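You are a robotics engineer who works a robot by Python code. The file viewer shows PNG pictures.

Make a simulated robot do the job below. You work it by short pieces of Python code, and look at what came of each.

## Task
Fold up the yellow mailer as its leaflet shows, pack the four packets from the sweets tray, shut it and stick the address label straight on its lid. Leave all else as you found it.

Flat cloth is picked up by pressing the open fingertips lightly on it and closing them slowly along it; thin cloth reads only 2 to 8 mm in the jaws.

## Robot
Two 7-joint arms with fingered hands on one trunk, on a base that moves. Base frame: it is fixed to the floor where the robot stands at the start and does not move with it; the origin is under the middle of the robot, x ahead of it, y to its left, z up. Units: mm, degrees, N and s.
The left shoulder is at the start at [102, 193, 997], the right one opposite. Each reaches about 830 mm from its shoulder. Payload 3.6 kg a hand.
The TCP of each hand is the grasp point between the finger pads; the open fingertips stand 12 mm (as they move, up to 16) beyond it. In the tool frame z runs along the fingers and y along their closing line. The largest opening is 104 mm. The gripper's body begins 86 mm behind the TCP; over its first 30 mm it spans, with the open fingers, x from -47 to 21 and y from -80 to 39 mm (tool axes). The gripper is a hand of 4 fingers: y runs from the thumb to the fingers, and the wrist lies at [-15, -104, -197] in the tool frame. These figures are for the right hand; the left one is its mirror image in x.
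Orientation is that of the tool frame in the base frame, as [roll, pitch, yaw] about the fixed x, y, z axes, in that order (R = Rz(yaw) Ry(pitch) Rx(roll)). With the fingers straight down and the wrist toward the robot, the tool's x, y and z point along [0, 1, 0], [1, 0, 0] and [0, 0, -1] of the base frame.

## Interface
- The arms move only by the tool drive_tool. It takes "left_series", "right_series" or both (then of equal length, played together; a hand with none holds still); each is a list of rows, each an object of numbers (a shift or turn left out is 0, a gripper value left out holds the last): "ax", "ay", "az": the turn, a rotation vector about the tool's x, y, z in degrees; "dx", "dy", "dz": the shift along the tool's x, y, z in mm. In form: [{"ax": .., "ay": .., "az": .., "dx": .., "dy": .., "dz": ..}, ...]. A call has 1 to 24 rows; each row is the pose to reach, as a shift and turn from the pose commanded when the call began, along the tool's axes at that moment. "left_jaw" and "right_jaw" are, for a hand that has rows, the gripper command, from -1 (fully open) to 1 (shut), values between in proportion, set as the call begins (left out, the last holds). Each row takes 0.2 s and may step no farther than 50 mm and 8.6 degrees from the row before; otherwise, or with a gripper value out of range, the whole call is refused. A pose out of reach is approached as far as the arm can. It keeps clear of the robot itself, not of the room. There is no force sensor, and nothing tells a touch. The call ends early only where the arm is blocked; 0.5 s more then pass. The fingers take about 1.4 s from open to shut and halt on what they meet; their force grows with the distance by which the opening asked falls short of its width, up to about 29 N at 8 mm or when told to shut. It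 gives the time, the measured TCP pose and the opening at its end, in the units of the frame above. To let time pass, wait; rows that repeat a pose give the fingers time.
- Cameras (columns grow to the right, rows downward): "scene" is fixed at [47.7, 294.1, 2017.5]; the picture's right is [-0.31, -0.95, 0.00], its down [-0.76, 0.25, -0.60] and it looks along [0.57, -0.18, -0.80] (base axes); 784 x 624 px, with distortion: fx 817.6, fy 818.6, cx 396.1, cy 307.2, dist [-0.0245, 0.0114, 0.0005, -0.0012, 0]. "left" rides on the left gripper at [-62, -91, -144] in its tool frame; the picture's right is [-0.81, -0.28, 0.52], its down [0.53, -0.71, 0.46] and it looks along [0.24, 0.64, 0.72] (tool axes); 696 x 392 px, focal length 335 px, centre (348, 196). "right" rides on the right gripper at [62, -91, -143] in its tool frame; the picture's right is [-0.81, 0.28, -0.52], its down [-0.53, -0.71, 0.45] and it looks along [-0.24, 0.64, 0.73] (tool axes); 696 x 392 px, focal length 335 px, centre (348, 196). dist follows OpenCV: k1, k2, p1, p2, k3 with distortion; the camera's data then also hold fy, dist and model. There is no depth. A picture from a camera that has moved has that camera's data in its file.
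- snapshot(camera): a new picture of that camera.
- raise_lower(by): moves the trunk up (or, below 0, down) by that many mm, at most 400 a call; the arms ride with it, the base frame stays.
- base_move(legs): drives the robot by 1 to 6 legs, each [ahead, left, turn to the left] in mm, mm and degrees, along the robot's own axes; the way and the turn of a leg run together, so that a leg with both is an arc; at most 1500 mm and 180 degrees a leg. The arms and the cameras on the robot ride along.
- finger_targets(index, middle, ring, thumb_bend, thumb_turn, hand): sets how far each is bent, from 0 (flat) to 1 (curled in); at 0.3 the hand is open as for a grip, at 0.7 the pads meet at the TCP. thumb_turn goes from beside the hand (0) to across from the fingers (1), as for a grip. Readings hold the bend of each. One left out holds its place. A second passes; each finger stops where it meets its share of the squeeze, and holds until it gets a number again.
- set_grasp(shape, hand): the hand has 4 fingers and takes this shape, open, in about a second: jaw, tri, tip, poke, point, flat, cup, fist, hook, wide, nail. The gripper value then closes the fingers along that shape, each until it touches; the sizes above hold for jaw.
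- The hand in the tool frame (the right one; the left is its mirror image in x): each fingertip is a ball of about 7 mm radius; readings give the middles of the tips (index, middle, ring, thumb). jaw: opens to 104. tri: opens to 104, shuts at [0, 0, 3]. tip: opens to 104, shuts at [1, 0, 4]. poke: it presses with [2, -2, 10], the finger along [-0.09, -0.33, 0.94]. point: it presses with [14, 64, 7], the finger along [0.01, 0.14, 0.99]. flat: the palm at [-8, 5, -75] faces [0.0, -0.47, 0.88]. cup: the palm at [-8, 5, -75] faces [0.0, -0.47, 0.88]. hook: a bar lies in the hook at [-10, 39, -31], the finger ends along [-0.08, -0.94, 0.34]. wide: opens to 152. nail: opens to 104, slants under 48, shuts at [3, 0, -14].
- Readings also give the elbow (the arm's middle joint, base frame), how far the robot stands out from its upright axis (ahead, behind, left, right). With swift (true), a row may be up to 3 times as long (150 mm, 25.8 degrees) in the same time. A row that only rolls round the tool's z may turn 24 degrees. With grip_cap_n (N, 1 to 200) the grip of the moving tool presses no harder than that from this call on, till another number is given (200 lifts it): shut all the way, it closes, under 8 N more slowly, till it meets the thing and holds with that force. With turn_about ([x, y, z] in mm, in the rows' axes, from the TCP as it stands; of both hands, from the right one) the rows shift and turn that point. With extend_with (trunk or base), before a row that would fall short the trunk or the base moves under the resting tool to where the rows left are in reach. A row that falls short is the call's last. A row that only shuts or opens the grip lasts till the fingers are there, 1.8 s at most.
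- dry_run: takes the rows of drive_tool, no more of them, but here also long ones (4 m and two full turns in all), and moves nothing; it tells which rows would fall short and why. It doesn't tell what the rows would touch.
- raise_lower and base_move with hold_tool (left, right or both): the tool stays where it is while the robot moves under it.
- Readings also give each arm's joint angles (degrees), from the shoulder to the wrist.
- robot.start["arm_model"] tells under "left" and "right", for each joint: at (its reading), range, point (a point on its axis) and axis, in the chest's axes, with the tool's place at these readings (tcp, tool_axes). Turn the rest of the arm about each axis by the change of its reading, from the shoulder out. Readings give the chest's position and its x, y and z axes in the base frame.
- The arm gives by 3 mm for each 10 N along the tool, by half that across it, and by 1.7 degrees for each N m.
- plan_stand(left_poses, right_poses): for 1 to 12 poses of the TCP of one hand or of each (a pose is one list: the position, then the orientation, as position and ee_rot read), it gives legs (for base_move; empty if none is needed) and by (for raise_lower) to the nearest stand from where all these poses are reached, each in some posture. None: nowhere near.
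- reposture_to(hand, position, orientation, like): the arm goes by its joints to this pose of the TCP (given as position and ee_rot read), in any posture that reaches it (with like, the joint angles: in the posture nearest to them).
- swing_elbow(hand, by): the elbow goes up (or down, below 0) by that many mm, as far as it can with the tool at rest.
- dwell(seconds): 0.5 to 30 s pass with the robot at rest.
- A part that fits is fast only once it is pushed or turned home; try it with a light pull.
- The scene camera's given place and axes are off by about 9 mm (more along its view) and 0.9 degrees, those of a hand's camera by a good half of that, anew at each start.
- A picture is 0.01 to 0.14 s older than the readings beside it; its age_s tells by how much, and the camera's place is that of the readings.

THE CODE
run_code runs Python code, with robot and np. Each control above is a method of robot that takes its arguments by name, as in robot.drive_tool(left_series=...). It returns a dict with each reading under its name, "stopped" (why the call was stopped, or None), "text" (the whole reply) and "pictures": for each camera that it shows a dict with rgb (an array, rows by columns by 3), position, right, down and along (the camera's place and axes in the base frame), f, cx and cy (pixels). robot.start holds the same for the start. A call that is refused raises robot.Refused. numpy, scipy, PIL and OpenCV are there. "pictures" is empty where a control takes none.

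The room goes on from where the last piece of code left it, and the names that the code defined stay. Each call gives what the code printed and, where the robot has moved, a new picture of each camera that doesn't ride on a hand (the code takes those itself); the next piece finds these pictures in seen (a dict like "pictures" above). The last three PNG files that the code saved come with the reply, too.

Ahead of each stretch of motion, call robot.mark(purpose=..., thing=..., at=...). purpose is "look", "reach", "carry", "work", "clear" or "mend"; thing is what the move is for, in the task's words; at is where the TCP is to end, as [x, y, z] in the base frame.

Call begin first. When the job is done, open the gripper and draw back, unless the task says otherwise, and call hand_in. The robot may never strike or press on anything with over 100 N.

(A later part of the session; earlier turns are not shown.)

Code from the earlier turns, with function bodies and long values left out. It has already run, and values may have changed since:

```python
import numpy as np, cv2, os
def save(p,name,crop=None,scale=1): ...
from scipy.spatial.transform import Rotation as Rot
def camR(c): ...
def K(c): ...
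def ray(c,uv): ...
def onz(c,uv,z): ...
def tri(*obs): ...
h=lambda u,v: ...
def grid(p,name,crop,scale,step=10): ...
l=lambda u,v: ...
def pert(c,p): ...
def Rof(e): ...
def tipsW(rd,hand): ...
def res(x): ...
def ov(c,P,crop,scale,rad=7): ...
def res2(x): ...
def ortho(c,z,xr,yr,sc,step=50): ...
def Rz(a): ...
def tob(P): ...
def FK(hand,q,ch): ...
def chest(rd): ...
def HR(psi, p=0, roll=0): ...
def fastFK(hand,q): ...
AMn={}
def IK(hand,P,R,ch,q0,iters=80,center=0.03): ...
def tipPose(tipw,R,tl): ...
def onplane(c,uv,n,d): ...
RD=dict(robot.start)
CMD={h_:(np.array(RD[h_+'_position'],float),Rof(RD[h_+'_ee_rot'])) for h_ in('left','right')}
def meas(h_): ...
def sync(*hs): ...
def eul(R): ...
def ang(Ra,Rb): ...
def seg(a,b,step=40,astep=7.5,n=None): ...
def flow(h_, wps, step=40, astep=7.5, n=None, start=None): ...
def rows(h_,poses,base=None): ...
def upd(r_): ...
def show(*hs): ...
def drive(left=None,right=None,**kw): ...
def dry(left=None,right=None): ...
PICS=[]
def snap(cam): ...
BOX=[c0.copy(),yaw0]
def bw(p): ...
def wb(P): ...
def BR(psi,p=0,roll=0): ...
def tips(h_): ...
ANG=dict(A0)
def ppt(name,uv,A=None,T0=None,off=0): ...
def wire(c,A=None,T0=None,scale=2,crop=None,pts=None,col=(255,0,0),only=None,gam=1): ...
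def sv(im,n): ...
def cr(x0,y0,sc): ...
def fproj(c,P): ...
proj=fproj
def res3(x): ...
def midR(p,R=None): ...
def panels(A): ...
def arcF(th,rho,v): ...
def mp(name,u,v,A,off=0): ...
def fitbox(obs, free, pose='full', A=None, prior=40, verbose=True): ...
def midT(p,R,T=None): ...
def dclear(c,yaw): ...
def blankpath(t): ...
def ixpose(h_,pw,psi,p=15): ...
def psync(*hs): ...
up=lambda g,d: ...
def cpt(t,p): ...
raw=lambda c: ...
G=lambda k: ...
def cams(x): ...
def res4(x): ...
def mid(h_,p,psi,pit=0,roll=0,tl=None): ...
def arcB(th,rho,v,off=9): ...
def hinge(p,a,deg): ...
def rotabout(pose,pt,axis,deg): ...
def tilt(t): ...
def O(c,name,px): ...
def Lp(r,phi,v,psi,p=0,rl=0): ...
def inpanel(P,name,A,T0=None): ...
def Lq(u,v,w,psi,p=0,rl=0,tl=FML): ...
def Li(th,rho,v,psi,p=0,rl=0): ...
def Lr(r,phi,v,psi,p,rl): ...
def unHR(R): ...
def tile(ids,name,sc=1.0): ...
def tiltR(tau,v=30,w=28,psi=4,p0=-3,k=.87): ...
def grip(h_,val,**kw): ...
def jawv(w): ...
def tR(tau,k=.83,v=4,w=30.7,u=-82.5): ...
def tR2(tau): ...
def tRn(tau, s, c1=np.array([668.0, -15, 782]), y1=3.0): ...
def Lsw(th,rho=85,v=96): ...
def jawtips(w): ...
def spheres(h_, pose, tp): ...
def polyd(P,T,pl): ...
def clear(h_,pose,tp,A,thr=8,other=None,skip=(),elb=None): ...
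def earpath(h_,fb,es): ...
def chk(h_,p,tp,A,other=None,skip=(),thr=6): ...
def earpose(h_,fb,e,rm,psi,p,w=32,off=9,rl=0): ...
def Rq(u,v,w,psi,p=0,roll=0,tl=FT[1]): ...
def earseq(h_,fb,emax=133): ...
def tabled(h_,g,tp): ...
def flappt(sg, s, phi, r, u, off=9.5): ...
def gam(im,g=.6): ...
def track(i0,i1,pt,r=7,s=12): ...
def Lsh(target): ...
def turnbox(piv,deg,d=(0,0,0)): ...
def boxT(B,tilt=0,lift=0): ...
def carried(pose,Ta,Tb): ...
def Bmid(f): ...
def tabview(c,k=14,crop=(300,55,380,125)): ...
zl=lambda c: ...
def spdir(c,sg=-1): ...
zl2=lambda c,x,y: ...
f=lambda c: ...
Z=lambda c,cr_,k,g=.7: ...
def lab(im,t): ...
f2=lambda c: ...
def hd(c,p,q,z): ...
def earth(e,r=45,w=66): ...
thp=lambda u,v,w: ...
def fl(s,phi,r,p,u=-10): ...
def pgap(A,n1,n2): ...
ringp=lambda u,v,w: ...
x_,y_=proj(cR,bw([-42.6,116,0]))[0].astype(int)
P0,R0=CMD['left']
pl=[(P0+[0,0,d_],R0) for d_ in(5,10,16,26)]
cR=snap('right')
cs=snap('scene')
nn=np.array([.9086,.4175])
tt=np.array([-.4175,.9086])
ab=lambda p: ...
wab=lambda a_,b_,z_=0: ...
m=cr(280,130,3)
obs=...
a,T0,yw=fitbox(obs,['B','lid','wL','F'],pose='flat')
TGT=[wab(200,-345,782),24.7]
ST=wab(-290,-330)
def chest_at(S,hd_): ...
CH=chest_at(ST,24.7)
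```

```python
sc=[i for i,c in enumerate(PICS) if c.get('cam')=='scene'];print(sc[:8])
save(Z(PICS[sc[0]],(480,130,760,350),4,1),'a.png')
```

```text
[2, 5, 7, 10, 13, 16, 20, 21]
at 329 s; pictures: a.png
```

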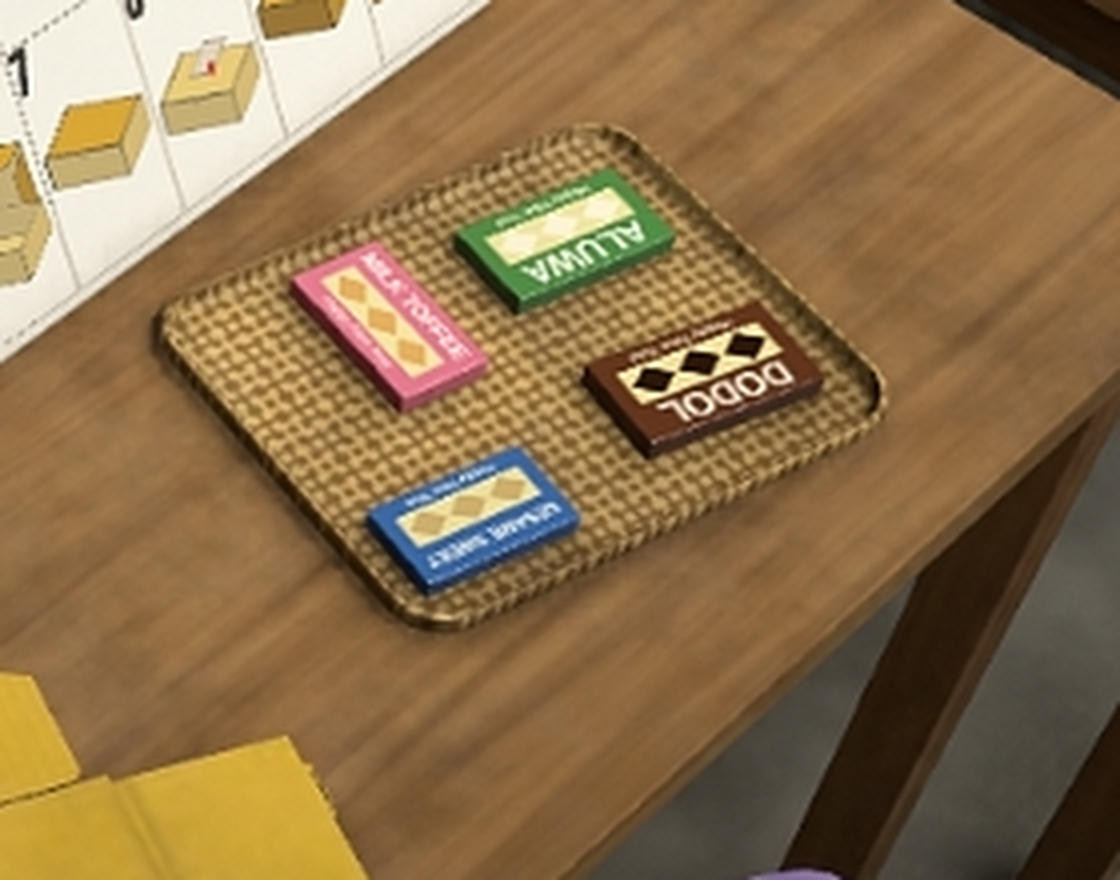

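```python
c0=PICS[2];m=cr(480,130,4)
PK={'blue':[(367,513),(519,446),(579,513),(431,583)],'pink':[(292,280),(378,241),(489,362),(404,401)],'green':[(455,233),(612,168),(677,231),(520,301)],'brown':[(584,368),(762,300),(824,371),(650,445)]}
for n_,q in PK.items():
    X=np.array([onz(c0,m(*p_),798) for p_ in q]);e1=(X[1]-X[0]+X[2]-X[3])/2;e2=(X[3]-X[0]+X[2]-X[1])/2
    print(n_,np.round(X.mean(0)),ab(X.mean(0)),round(np.linalg.norm(e1),1),round(np.degrees(np.arctan2(e1[1],e1[0])),1),round(np.linalg.norm(e2),1),round(np.degrees(np.arctan2(e2[1],e2[0])),1))
for p_ in((150,315),(612,112),(897,405),(425,640)): print(np.round(onz(c0,m(*p_),795)))
save(ortho(c0,798,(800,1150),(-660,-240),2.5),'a.png')
```

```text
blue [ 885. -382.  798.] [ 148. -717.] 89.0 -79.7 48.6 -169.1
pink [1012. -398.  798.] [ 257. -784.] 53.5 -78.4 94.0 -169.3
green [1039. -511.  798.] [ 234. -898.] 100.8 -79.7 53.2 -169.0
brown [ 932. -532.  798.] [ 128. -873.] 107.5 -82.1 54.1 -173.4
[1055. -286.  795.]
[1114. -577.  795.]
[ 885. -613.  795.]
[ 825. -327.  795.]
at 329 s; pictures: a.png
```

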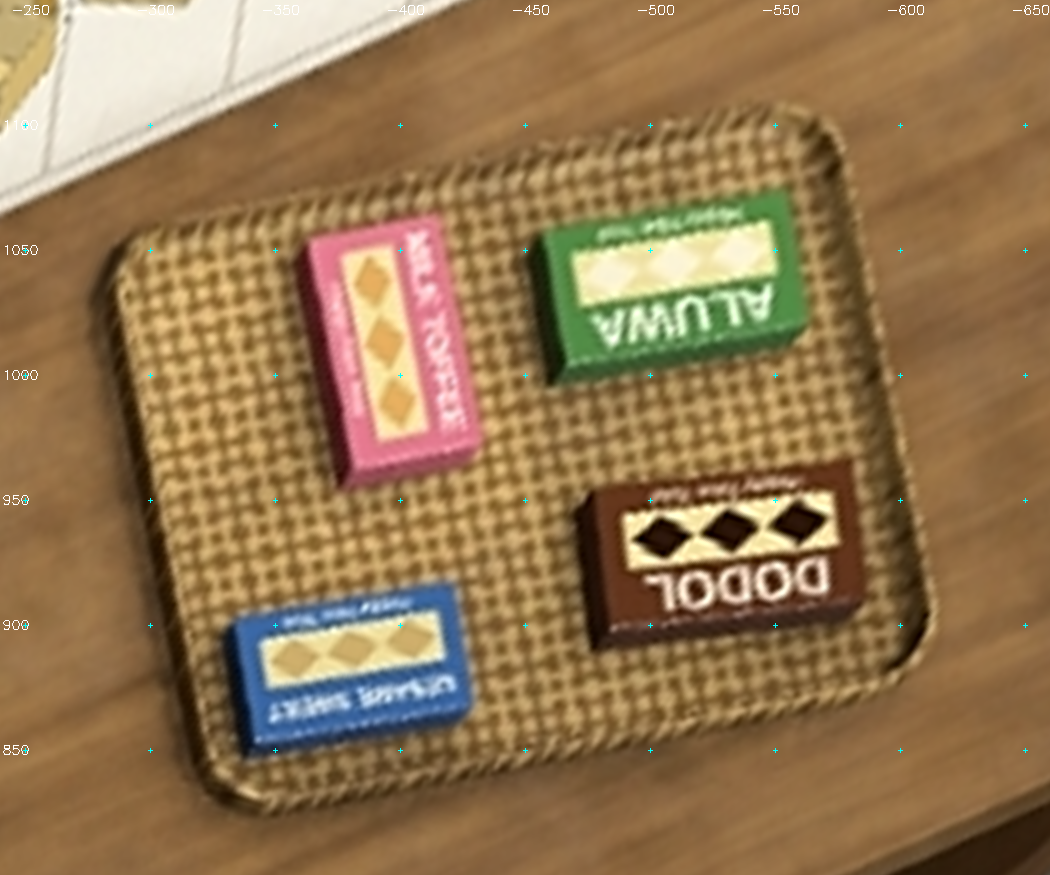

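```python
ANG.update({'B':89.5,'lid':-6})
psync()
G0=(bw([0,124.5,29]),BR(-90,14,20))
Ta=(BOX[0].copy(),Rz(BOX[1]))
ts=np.linspace(0,1,10)[1:];ts=(1-np.cos(np.pi*ts))/2*.6+ts*.4
pl=[carried(G0,Ta,(BOX[0]+(TGT[0]-BOX[0])*t_,Rz(BOX[1]+(TGT[1]-BOX[1])*t_))) for t_ in ts]
x0,y0,h0=RD['robot x, y, heading']
pre=lambda P_,psi:(np.r_[x0,y0,0]+Rz(h0-24.7)@(np.array(P_,float)-ST),HR(psi+h0-24.7))
gR=pre([960,-420,960],101);print(gR[0])
pr=flow('right',[((CMD['right'][0]+gR[0])/2+[-10,0,8],HR(30)),gR],step=48)
print(len(pl),len(pr));t=dry(left=[G0]+pl,right=[CMD['right']]+pr)
if 'every row' in t:
    robot.mark(purpose='carry',thing='yellow mailer (square to the table, off its edge)',at=pl[-1][0].tolist())
    drive(left=[G0],left_jaw=1.0,grip_cap_n=15);grip('left',1.0);print(np.round(wb(tips('left')),1).tolist())
    drive(left=pl,right=pr,right_jaw=jawv(78));show()
    cs=snap('scene');save(wire(cs,T0=(TGT[0],Rz(TGT[1])),scale=3,crop=(260,130,570,460)),'c.png')
```

```text
[ 586.2 -561.7  960. ]
9 9
every row is in reach
left fingertips at the last pose, as now bent (base frame): [[733.0, 67.0, 812.0], [747.0, 75.0, 817.0], [759.0, 81.0, 826.0], [718.0, 113.0, 803.0]]
right fingertips at the last pose, as now bent (base frame): [[594.0, -535.0, 955.0], [610.0, -543.0, 955.0], [624.0, -550.0, 959.0], [575.0, -587.0, 957.0]]
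grip left 4.8 t 330.3
[[-3.2, 115.4, 25.3], [12.2, 115.0, 32.1], [25.3, 113.5, 42.0], [2.8, 136.8, 23.9]]
left pos [728.   91.5 812.3] dev [2.8 0.9 1.3] rotdev [ 0.2  0.2 -0.4] w 4.8 q [ 63.  75. -60. 124.  35. -26.  12.] elbow [ 462.  431. 1055.]
right pos [ 585.1 -562.5  958.9] dev [-1.1 -0.8 -1.1] rotdev [ 0.5 -0.4  0.2] w 76.5 q [108.  71. -67.  61. 119. -95. -83.] elbow [ 304. -525. 1119.]
at 333 s; pictures: scene, c.png
```

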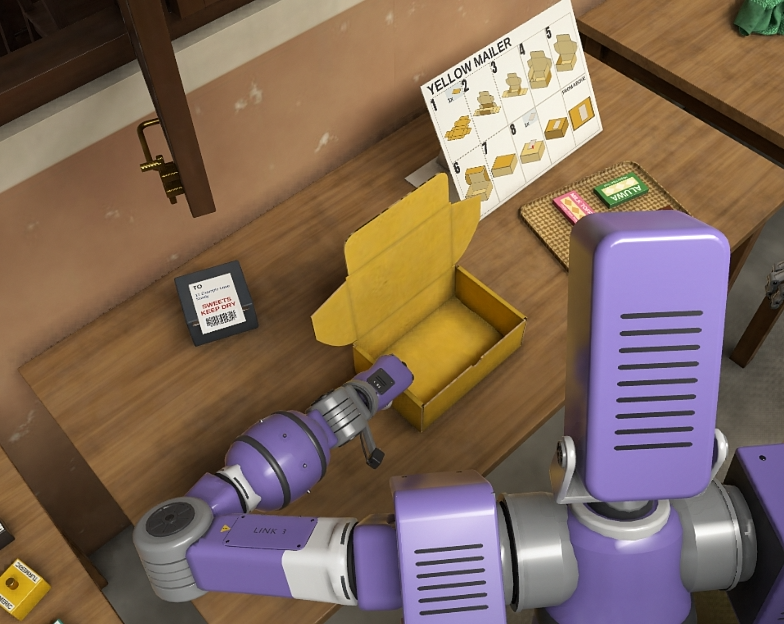

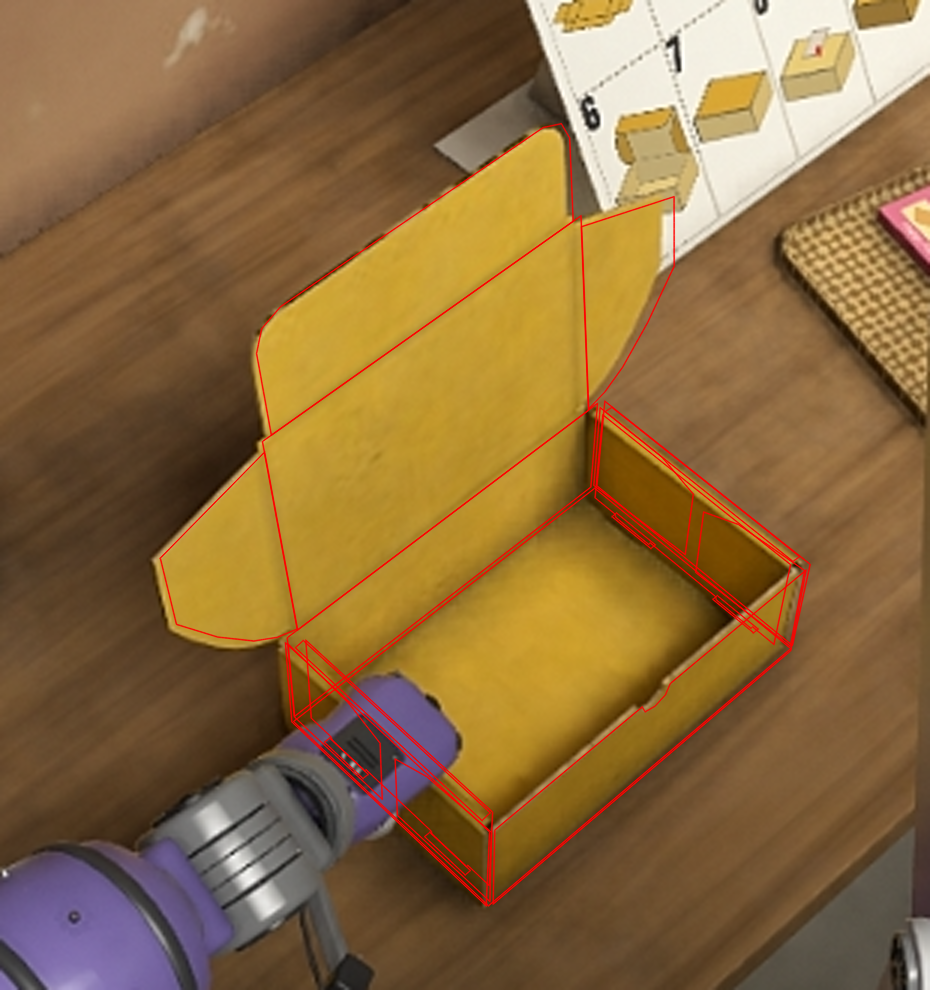

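```python
BOX[0]=TGT[0].copy();BOX[1]=TGT[1]
gL=(np.r_[x0,y0,0]+Rz(h0)@np.array([430,300,990.]),HR(h0-48,5))
psync('left');P0,R0=CMD['left']
pl=flow('left',[(P0+[0,0,45],R0),(P0+Rz(BOX[1])@np.array([-5,6,95]),BR(-88,12,14)),gL],step=35)
chk('left',pl,jawtips(40),ANG);t=dry(left=pl)
if 'every row' in t:
    robot.mark(purpose='clear',thing='left side wall of the mailer',at=gL[0].tolist())
    grip('left',jawv(40),grip_cap_n=200);drive(left=pl)
    robot.mark(purpose='reach',thing='pink packet on the sweets tray',at=[1012,-398,796])
    r=upd(robot.base_move(legs=[[97,-217,37.5]]));print(r['stopped'],RD['robot x, y, heading']);sync();show()
    cs=snap('scene');cR=snap('right');save(gam(cR['rgb'],.8),'a.png',scale=2)
```

```text
every row is in reach
left fingertips at the last pose, as now bent (base frame): [[693.0, 175.0, 986.0], [709.0, 182.0, 986.0], [725.0, 188.0, 992.0], [690.0, 194.0, 986.0]]
grip left 39.4 t 334.1
None [327.1, -206.0, 25.3]
left pos [588.4 241.9 989.8] dev [0. 0. 0.] rotdev [0. 0. 0.] w 39.7 q [ 86.  93. -49. 120. 112. -56. -25.] elbow [ 195.  286. 1149.]
right pos [ 964.6 -412.4  958.7] dev [0. 0. 0.] rotdev [0. 0. 0.] w 76.5 q [110.  71. -70.  62. 119. -94. -83.] elbow [ 716. -555. 1120.]
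at 339 s; pictures: scene, a.png
```

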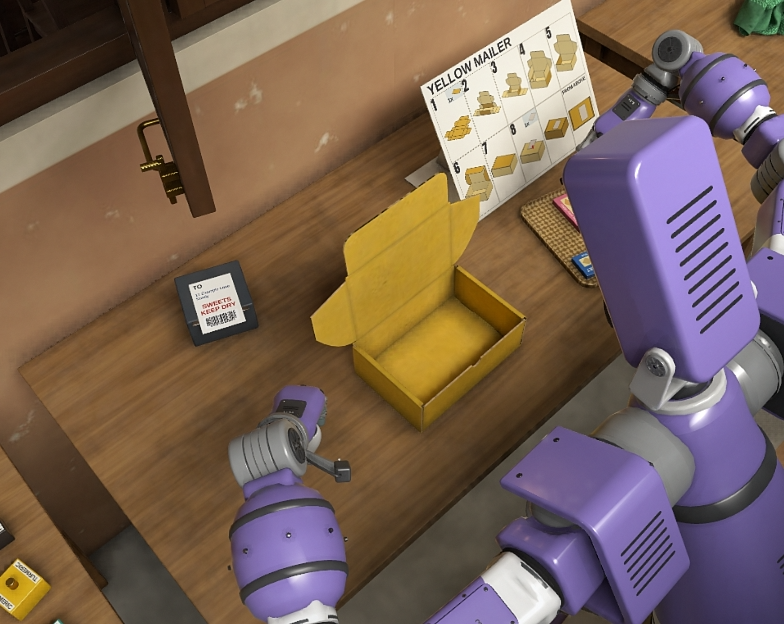

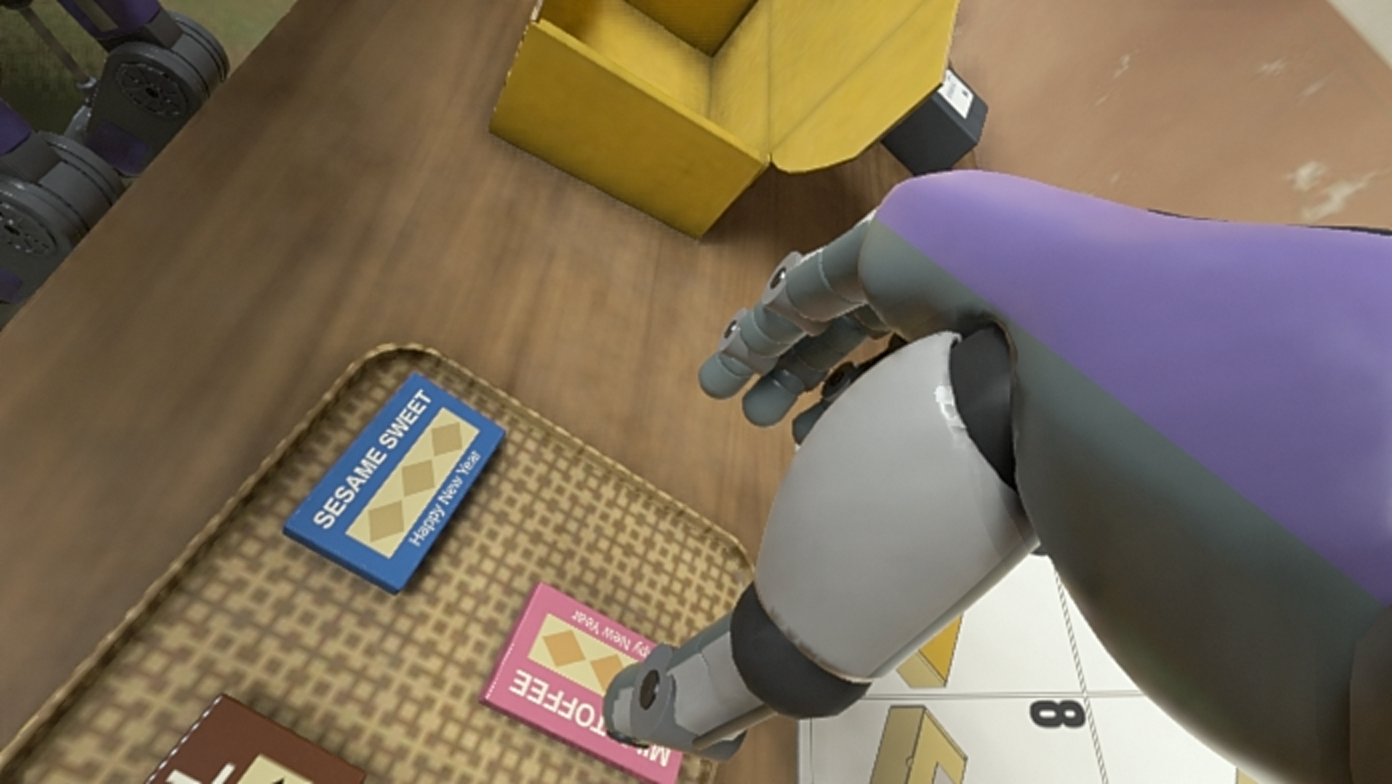

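```python
m=cr(480,130,4)
for n_,a_,b_ in(('blue NL',(417,373),(431,583)),('blue FL',(505,431),(367,513)),('blue FR',(399,587),(519,446)),('blue NR',(284,528),(579,513)),('pink NL',(541,583),(404,401)),('pink NR',(484,696),(489,362)),('brown NL',(222,694),(650,445)),('brown FL',(364,772),(584,368))):
    X,e=tri((cR,h(*a_)),(c0,m(*b_)));print(n_,np.round(X,1),e)
save(Z(cR,(120,160,300,330),6,.8),'a.png');save(Z(cR,(200,270,360,392),7,.8),'b.png')
save(wire(cR,gam=.8),'c.png')
```

```text
blue NL [ 856.4 -345.8  793.2] [0.1, 0.1]
blue FL [ 906.  -336.8  790.9] [0.6, 0.6]
blue FR [ 920.1 -425.1  792.6] [0.7, 0.7]
blue NR [ 872.  -433.9  792.7] [1.7, 1.7]
pink NL [ 966.4 -385.1  790.5] [0.0, 0.0]
pink NR [ 975.9 -436.9  790.8] [0.5, 0.5]
brown NL [ 900.7 -487.2  792.2] [1.2, 1.2]
brown FL [ 956.7 -480.6  791.1] [1.3, 1.3]
at 339 s; pictures: a.png, b.png, c.png
```

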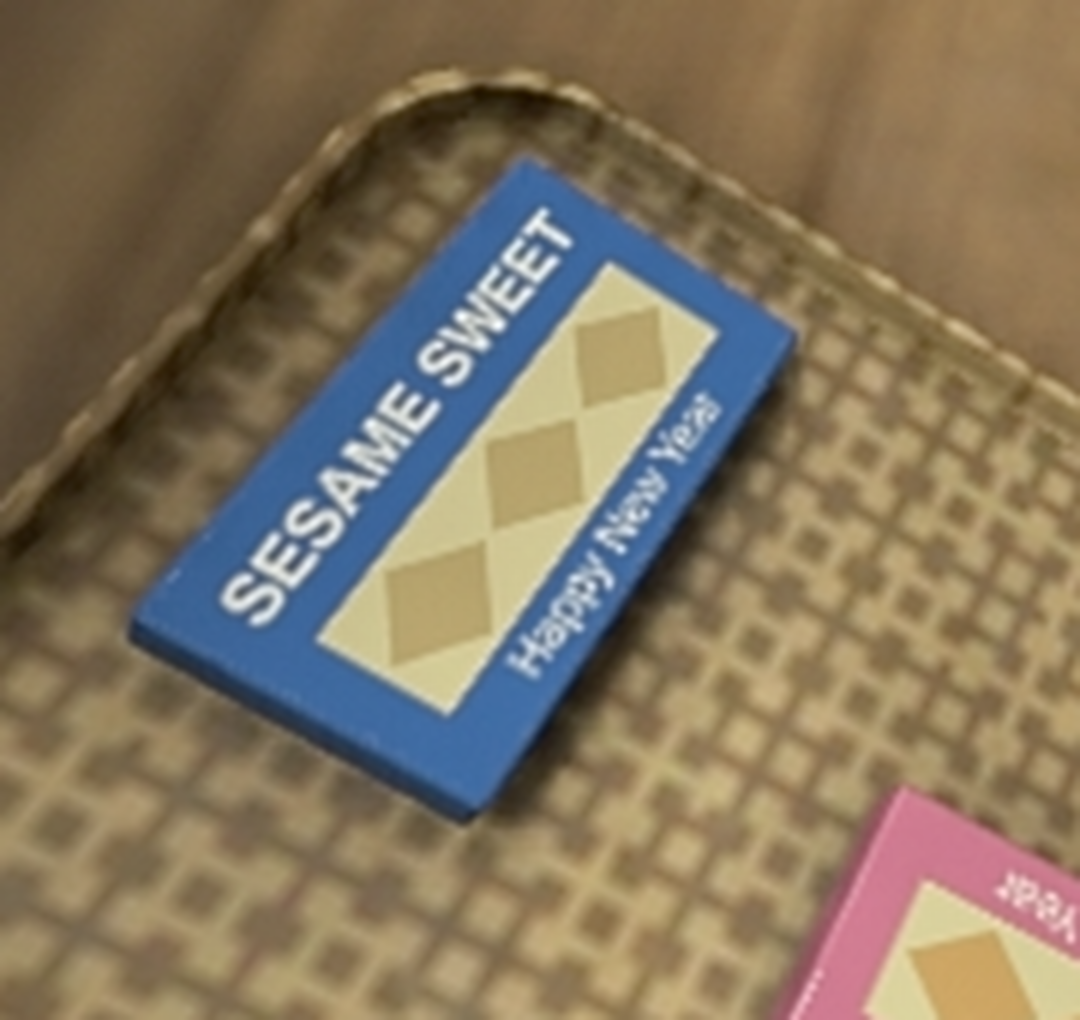

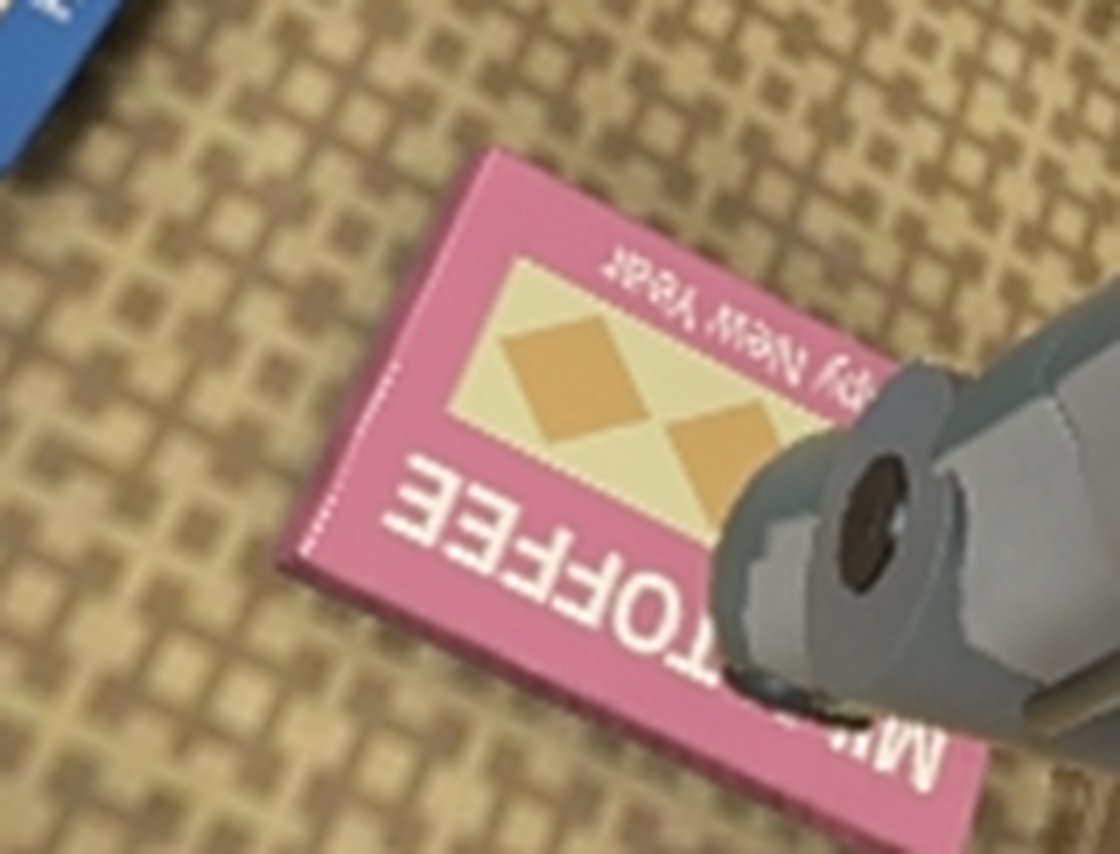

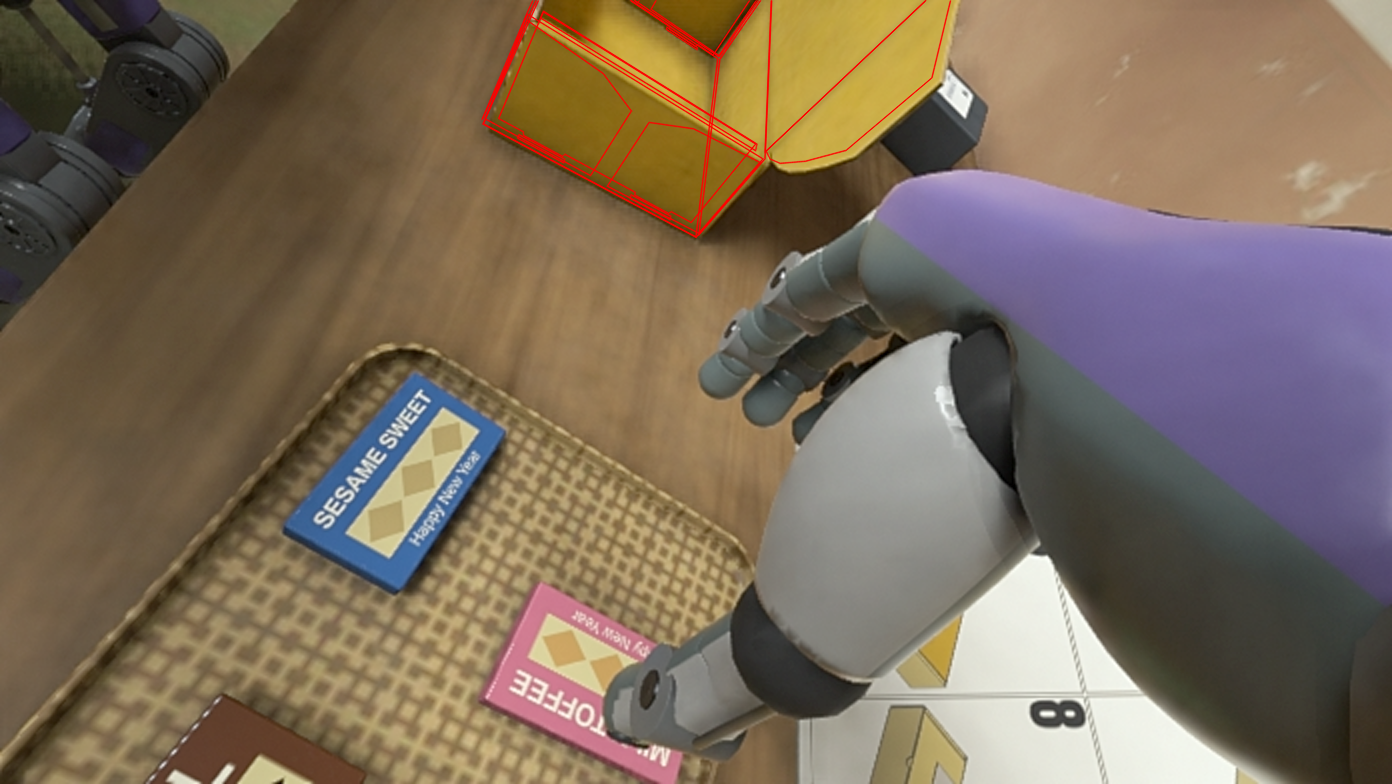

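```python
for n_,c_,p_,q_,mm in(('blue R',cR,(137,610),(130,637),cr(120,160,6)),('pink R',cR,(297,555),(278,565),cr(200,270,7))):
    X=onz(c_,mm(*p_),793.5);d_=proj(c_,X-[0,0,10])[0]-proj(c_,X)[0];o_=np.array(mm(*q_))-mm(*p_);print(n_,X,10*(o_@d_)/(d_@d_))
upd(robot.set_grasp(shape='tri',hand='right'))
PC={'pink':(np.array([1016.5,-402.4]),100.5,53),'brown':(np.array([935.5,-536.5]),7.3,55),'green':(np.array([1043,-515.]),10.6,53),'blue':(np.array([888,-385.5]),10.2,50)}
def gp(n_,z_,d=(0,0)): return (np.r_[PC[n_][0]+d,z_],HR(PC[n_][1]))
pr=flow('right',[gp('pink',890,(-10,-2)),gp('pink',835)],step=30)
drive(right=pr,right_jaw=jawv(74));show('right')
print(np.round((tips('right')-meas('right')[0])@meas('right')[1],1).tolist())
cR=snap('right');save(gam(cR['rgb'],.8),'a.png',scale=2)
```

```text
blue R [ 869.8 -433.7  793.5] 11.872467913208615
pink R [ 975.7 -438.4  793.5] 8.031881043165907
right pos [1015.1 -406.3  835.3] dev [-1.4 -3.9  0.3] rotdev [-0.  -0.   0.1] w 73.5 q [ 102.   50.  -68.   24.  114.  -92. -105.] elbow [ 767. -461. 1078.]
[[7.7, 44.3, 3.8], [-9.1, 43.9, 4.0], [-25.1, -6.8, -55.1], [-0.0, -44.8, 2.5]]
at 342 s; pictures: scene, a.png
```

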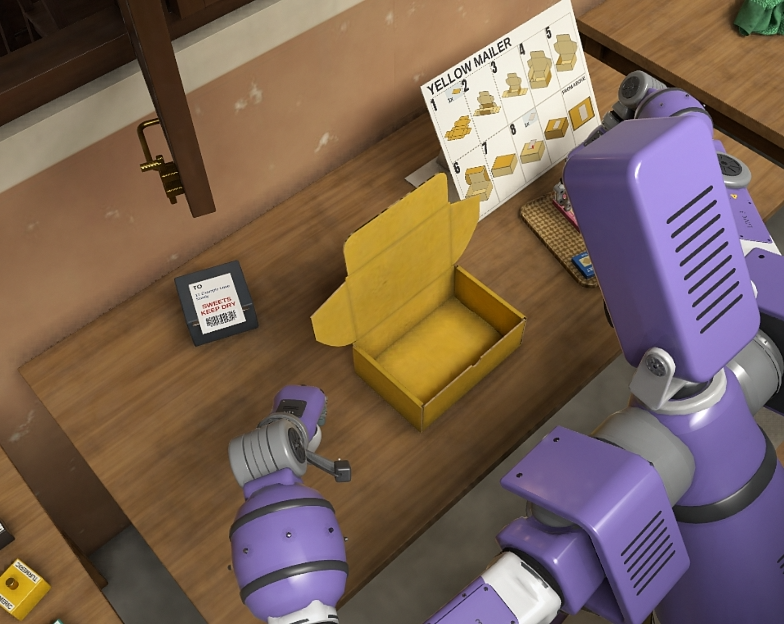

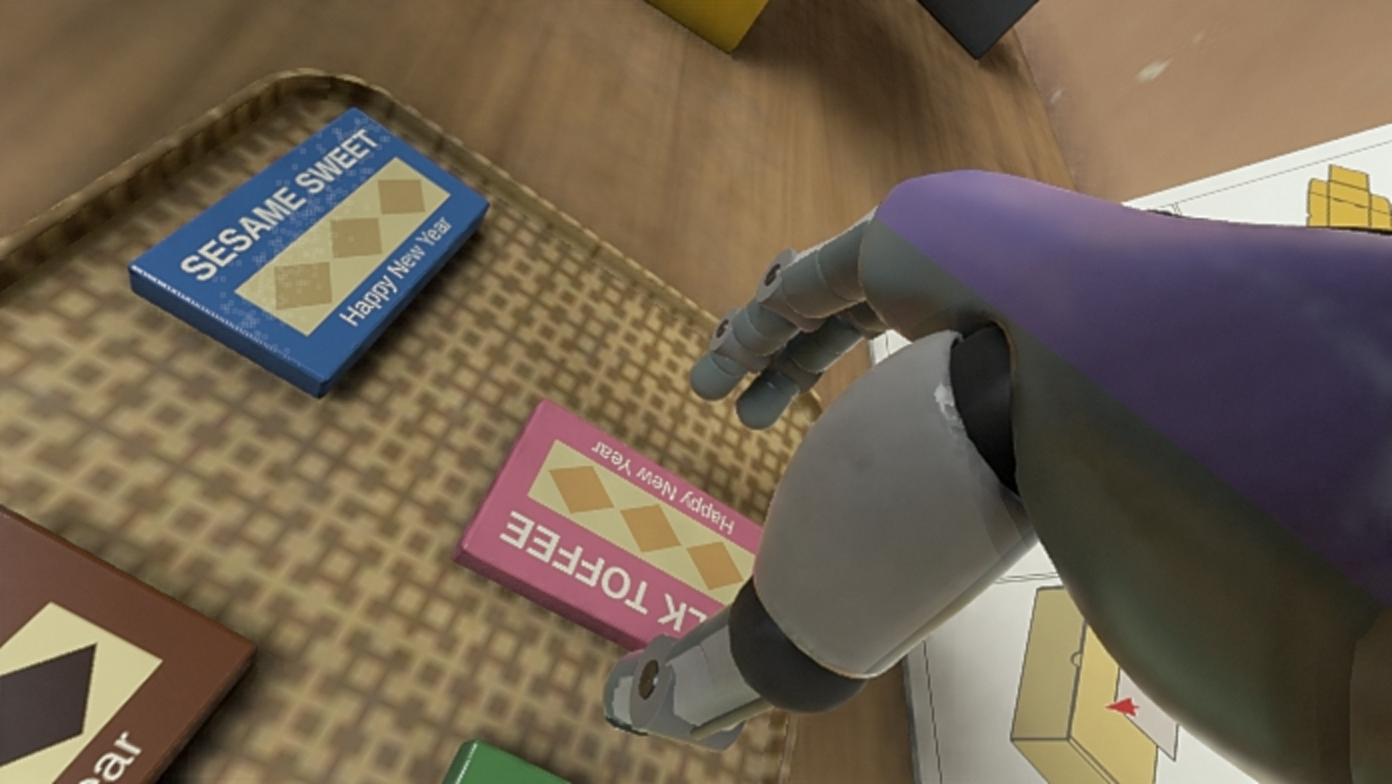

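```python
cR0=[c for c in PICS if c.get('cam')=='right'][-2]
mb=cr(120,160,6);mp_=cr(200,270,7)
for n_,a_,b_ in(('blue NL',mb(527,157),h(355,108)),('blue FL',mb(798,330),h(488,203)),('blue FR',mb(482,808),h(324,382)),('blue NR',mb(133,610),h(131,265)),('blue FRbot',mb(466,822),h(320,397)),('blue NRbot',mb(129,637),h(132,290)),('blue panel',mb(448,715),h(311,335)),('blue panel',mb(316,638),h(235,289)),('pink NL',mp_(497,147),h(546,400)),('pink NR',mp_(299,553),h(461,543)),('pink NRbot',mp_(278,566),h(453,559)),('pink panel',mp_(447,412),h(528,497)),('pink panel',mp_(520,256),h(557,440)),('brown FL',h(364,772),h(256,647))):
    X,e=tri((cR0,a_),(cR,b_));print(n_,np.round(X,1),e)
print(onz(cR,h(650,528),794),onz(cR,h(546,400),794),onz(cR,h(461,543),794),onz(cR,h(472,740),794))
t=dry(right=seg(CMD['right'],gp('pink',793,(0,3)),n=3))
```

```text
blue NL [ 857.1 -349.4  799.7] [0.2, 0.2]
blue FL [ 905.7 -341.   798.7] [0.0, 0.0]
blue FR [ 920.7 -427.7  799.5] [0.2, 0.2]
blue NR [ 870.5 -434.8  798.4] [0.4, 0.4]
blue FRbot [ 920.3 -427.5  789.9] [0.3, 0.3]
blue NRbot [ 871.1 -435.6  789.3] [0.1, 0.1]
blue panel [ 909.1 -421.   800.7] [0.8, 0.8]
blue panel [ 889.5 -424.5  801.6] [0.5, 0.5]
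pink NL [ 965.1 -388.1  799.6] [0.2, 0.2]
pink NR [ 973.7 -441.1  806.3] [0.3, 0.3]
pink NRbot [ 975.2 -439.9  791.4] [0.2, 0.2]
pink panel [ 979.4 -417.8  801.4] [0.4, 0.4]
pink panel [ 975.5 -398.   801.9] [0.2, 0.2]
brown FL [ 955.3 -481.5  795. ] [0.4, 0.4]
[1015.7 -395.7  794. ] [ 965.1 -384.1  794. ] [ 974.1 -436.   794. ] [1006.1 -470.9  794. ]
right hand would fall short: row 3 (row 3: the arm is stretched; short by 13.0 mm and 0.0 degrees; the last pose is in reach with the trunk moved by -50.0 mm; with extend_with the robot looks for a place from which the rows are in reach)
right fingertips at the last pose, as now bent (base frame): [[998.0, -359.0, 789.0], [1015.0, -355.0, 789.0], [1040.0, -403.0, 848.0], [1022.0, -445.0, 790.0]]
at 342 s; pictures: scene
```

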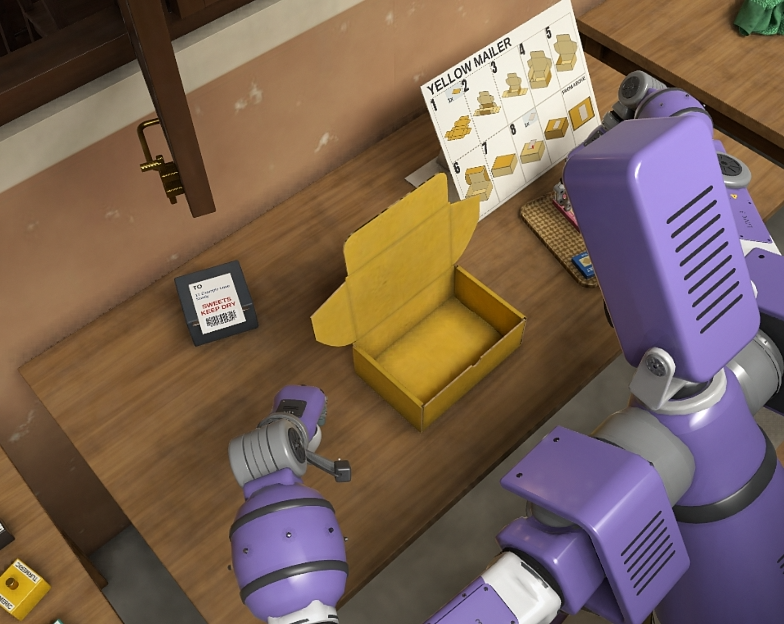

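```python
PC['pink']=(np.array([1016,-403.5]),100.5,53);psync('right')
pr=[gp('pink',z_) for z_ in(820,808,801,796)]
r=upd(robot.drive_tool(right_series=rows('right',pr),extend_with='trunk'));print(r['stopped'],r['text'][:300]);CMD['right']=pr[-1];sync('left');show()
print(np.round(tips('right'),1).tolist(),RD['trunk travel left (down, up)'],RD['chest position'])
cR=snap('right');save(gam(cR['rgb'],.8),'a.png',scale=2)
```

```text
None time: 343.7
left_position: [588.2, 241.9, 989.8]
left_ee_rot: [175.0, 0.1, 66.7]
left_gripper_width: 39.7
left_shape: jaw
left_bend: [0.55, 0.55, 0.55, 0.55, 1.0]
left_fingertips: [[-5.9, 26.6, 4.0], [10.9, 27.3, 4.7], [27.7, 28.8, 0.0], [0.1, -28.1, 2.6]]
left_joint angles: [86.2, 93.3, -48.8, 119.
left pos [588.2 241.9 989.8] dev [0. 0. 0.] rotdev [0. 0. 0.] w 39.7 q [ 86.  93. -49. 120. 112. -56. -25.] elbow [ 195.  286. 1149.]
right pos [1014.1 -401.7  808.4] dev [-1.9  1.8 12.4] rotdev [-0.1  0.1  0.2] w 73.5 q [ 102.   43.  -69.   10.  114.  -92. -113.] elbow [ 775. -428. 1070.]
[[998.3, -359.6, 804.5], [1014.9, -356.9, 804.3], [1040.1, -403.6, 863.5], [1022.4, -445.7, 806.0]] [-369.0, 167.0] [381.5, -184.8, 1146.2]
at 344 s; pictures: scene, a.png
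```

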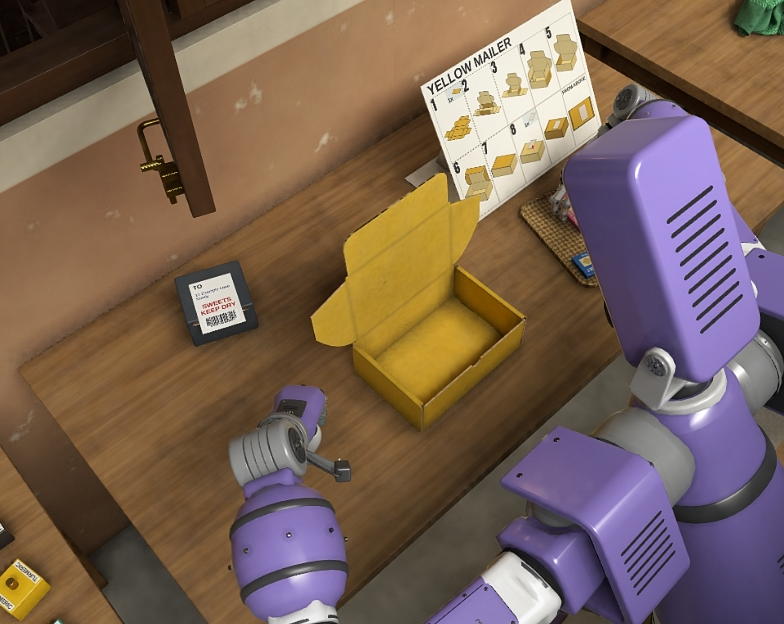

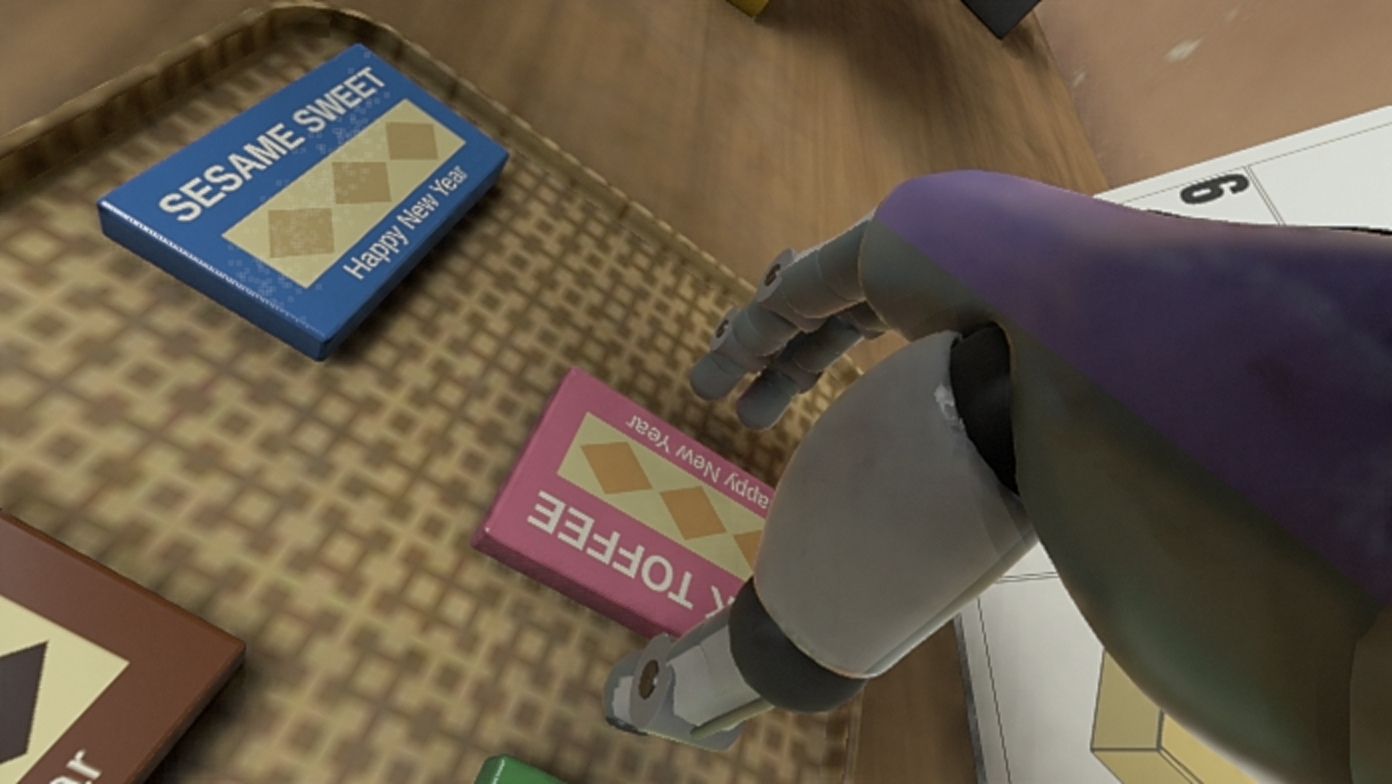

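```python
print(r['text'][-700:])
r=upd(robot.raise_lower(by=-60,hold_tool='right'));print(r['stopped']);show();print(RD['trunk travel left (down, up)'],RD['chest position'],RD['chest axes'])
print(robot.dry_run(right_series=[{'dz':0.}])['text']);print(np.round(tips('right'),1).tolist())
```

```text
ht_fingertips: [[7.7, 44.3, 3.8], [-9.1, 43.9, 4.0], [-25.1, -6.8, -55.1], [0.0, -44.8, 2.5]]
right_joint angles: [102.1, 43.4, -69.4, 10.2, 114.4, -92.4, -112.9]
right_elbow: [775.0, -428.1, 1070.0]
right hand out of reach, approached as far as the arm can: row 3 (row 3: the arm is stretched; short by 8.0 mm and 0.0 degrees)
right joints allow a turn about the tool's z of: [0.0, 0.0]
moved under the tool (ahead, left, up): [0.0, 0.0, 0.0]
trunk travel left (down, up): [-369.0, 167.0]
robot x, y, heading: [327.2, -206.2, 25.3]
stands out: [590.0, 268.0, 570.0, 633.0]
chest position: [381.5, -184.8, 1146.2]
chest axes: [[0.78, 0.3668, -0.507], [-0.4256, 0.9049, 0.0], [0.4588, 0.2158, 0.8619]]
None
left pos [587.6 241.9 981.6] dev [-0.6  0.  -8.2] rotdev [0. 0. 0.] w 39.7 q [ 90.  93. -53. 120. 112. -56. -25.] elbow [ 196.  285. 1145.]
right pos [1014.4 -401.8  808.6] dev [-1.6  1.7 12.6] rotdev [-0.1  0.1  0.2] w 73.5 q [ 105.   40.  -76.    2.  119.  -95. -116.] elbow [ 784. -409. 1064.]
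[-362.0, 174.0] [383.2, -183.1, 1140.0] [[0.7766, 0.3652, -0.5133], [-0.4256, 0.9049, 0.0], [0.4645, 0.2185, 0.8582]]
every row is in reach
right fingertips at the last pose, as now bent (base frame): [[998.0, -359.0, 804.0], [1015.0, -356.0, 804.0], [1040.0, -404.0, 863.0], [1022.0, -445.0, 805.0]]
[[998.6, -359.7, 804.7], [1015.2, -357.0, 804.5], [1040.4, -403.7, 863.7], [1022.7, -445.8, 806.2]]
at 345 s; pictures: scene
```

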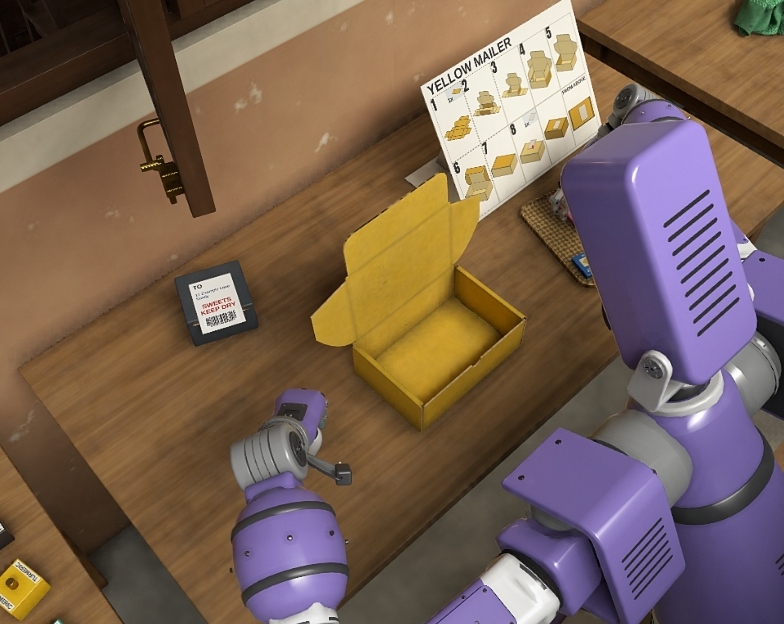

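```python
print(r['text'][-900:-450]);sync()
print(AMn['right']['rg'].tolist())
q=np.array(RD['right_joint angles'])
for j4 in(-10,0,5,10,15,20,25,30,40):
    q2=q.copy();q2[3]=j4;p_,R_,pts,axs=fastFK('right',q2);print(j4,round(np.linalg.norm(p_+R_@[-15,-104,-197]-pts[1]),1),round(np.linalg.norm(pts[5]-pts[1]),1),end=' | ')
print()
P0,R0=CMD['right']
t=dry(right=[(P0+[0,0,-12],R0)]);t=dry(right=[(P0+[0,0,d_],R0) for d_ in(15,30,60)]);t=dry(right=[(P0+[-d_,0,d_],R0) for d_ in(15,30,60)])
```

```text
55, 0.55, 1.0]
left_fingertips: [[-5.9, 26.6, 4.0], [10.9, 27.3, 4.7], [27.7, 28.8, 0.0], [0.1, -28.1, 2.6]]
left_joint angles: [90.4, 93.4, -53.0, 120.1, 111.7, -55.9, -25.4]
left_elbow: [196.2, 284.6, 1144.6]
right_position: [1014.4, -401.8, 808.6]
right_ee_rot: [-179.9, -0.1, -169.3]
right_gripper_width: 73.5
right_shape: tri
right_bend: [0.42, 0.42, 0.95, 0.42, 0.99]
right_fingertips: [[7.7, 44.3, 3.8], [-9.1, 43.9, 4.0], [-25.1, -6.8, -55.1]
[[-66.0, 170.0], [-23.0, 147.0], [-147.0, 147.0], [2.0, 144.0], [-164.0, 164.0], [-115.0, 115.0], [-172.0, 172.0]]
-10 592.5 592.6 | 0 599.8 599.9 | 5 601.7 601.9 | 10 602.6 602.8 | 15 602.2 602.4 | 20 600.8 601.0 | 25 598.1 598.4 | 30 594.4 594.7 | 40 583.5 583.8 | 
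every row is in reach
right fingertips at the last pose, as now bent (base frame): [[998.0, -359.0, 792.0], [1015.0, -356.0, 792.0], [1040.0, -404.0, 851.0], [1022.0, -445.0, 793.0]]
right hand would fall short: row 2, 3 (row 2: joint 4 at its end (1 is at the shoulder); short by 15.0 mm and 0.0 degrees; another posture of the arm reaches the last pose; with extend_with the robot looks for a place from which the rows are in reach)
right fingertips at the last pose, as now bent (base frame): [[998.0, -360.0, 864.0], [1015.0, -357.0, 864.0], [1040.0, -404.0, 923.0], [1023.0, -446.0, 865.0]]
right hand would fall short: row 1, 2, 3 (row 1: joint 4 at its end (1 is at the shoulder); short by 20.0 mm and 0.0 degrees; another posture of the arm reaches the last pose; with extend_with the robot looks for a place from which the rows are in reach)
right fingertips at the last pose, as now bent (base frame): [[938.0, -360.0, 864.0], [955.0, -356.0, 864.0], [980.0, -404.0, 923.0], [963.0, -446.0, 865.0]]
at 345 s; pictures: scene
```

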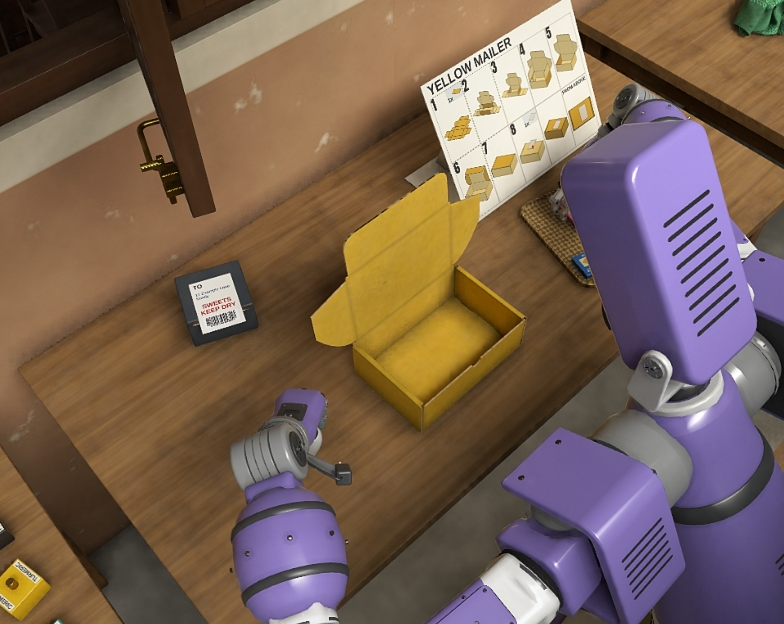

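```python
robot.mark(purpose='mend',thing='pink packet (right elbow at its stop)',at=[1016,-403.5,806])
Rg=HR(100.5,0,-6);Pg=np.array([1016,-403.,807])
q,e,_=IK('right',Pg,Rg,chest(RD),[102,45,-72,35,116,-90,-110],center=0);print(np.round(q),e)
r=upd(robot.reposture_to(hand='right',position=Pg.tolist(),orientation=Rot.from_matrix(Rg).as_euler('xyz',degrees=True).tolist(),like=q.tolist()));print(r['stopped']);CMD['right']=(Pg,Rg);show('right')
print(np.round(tips('right'),1).tolist())
cR=snap('right');save(gam(cR['rgb'],.8),'a.png',scale=2)
```

```text
[  96.   58.  -69.   40.  120.  -80. -104.] 2.87403194288034e-13
None
right pos [1015.9 -402.1  807.2] dev [-0.1  0.9  0.2] rotdev [-0.   0.2 -0.1] w 73.5 q [  97.   58.  -71.   39.  122.  -80. -105.] elbow [ 744. -501. 1062.]
[[1000.7, -359.8, 802.6], [1017.3, -357.2, 804.1], [1036.2, -405.3, 864.6], [1024.2, -446.1, 804.7]]
at 347 s; pictures: scene, a.png
```

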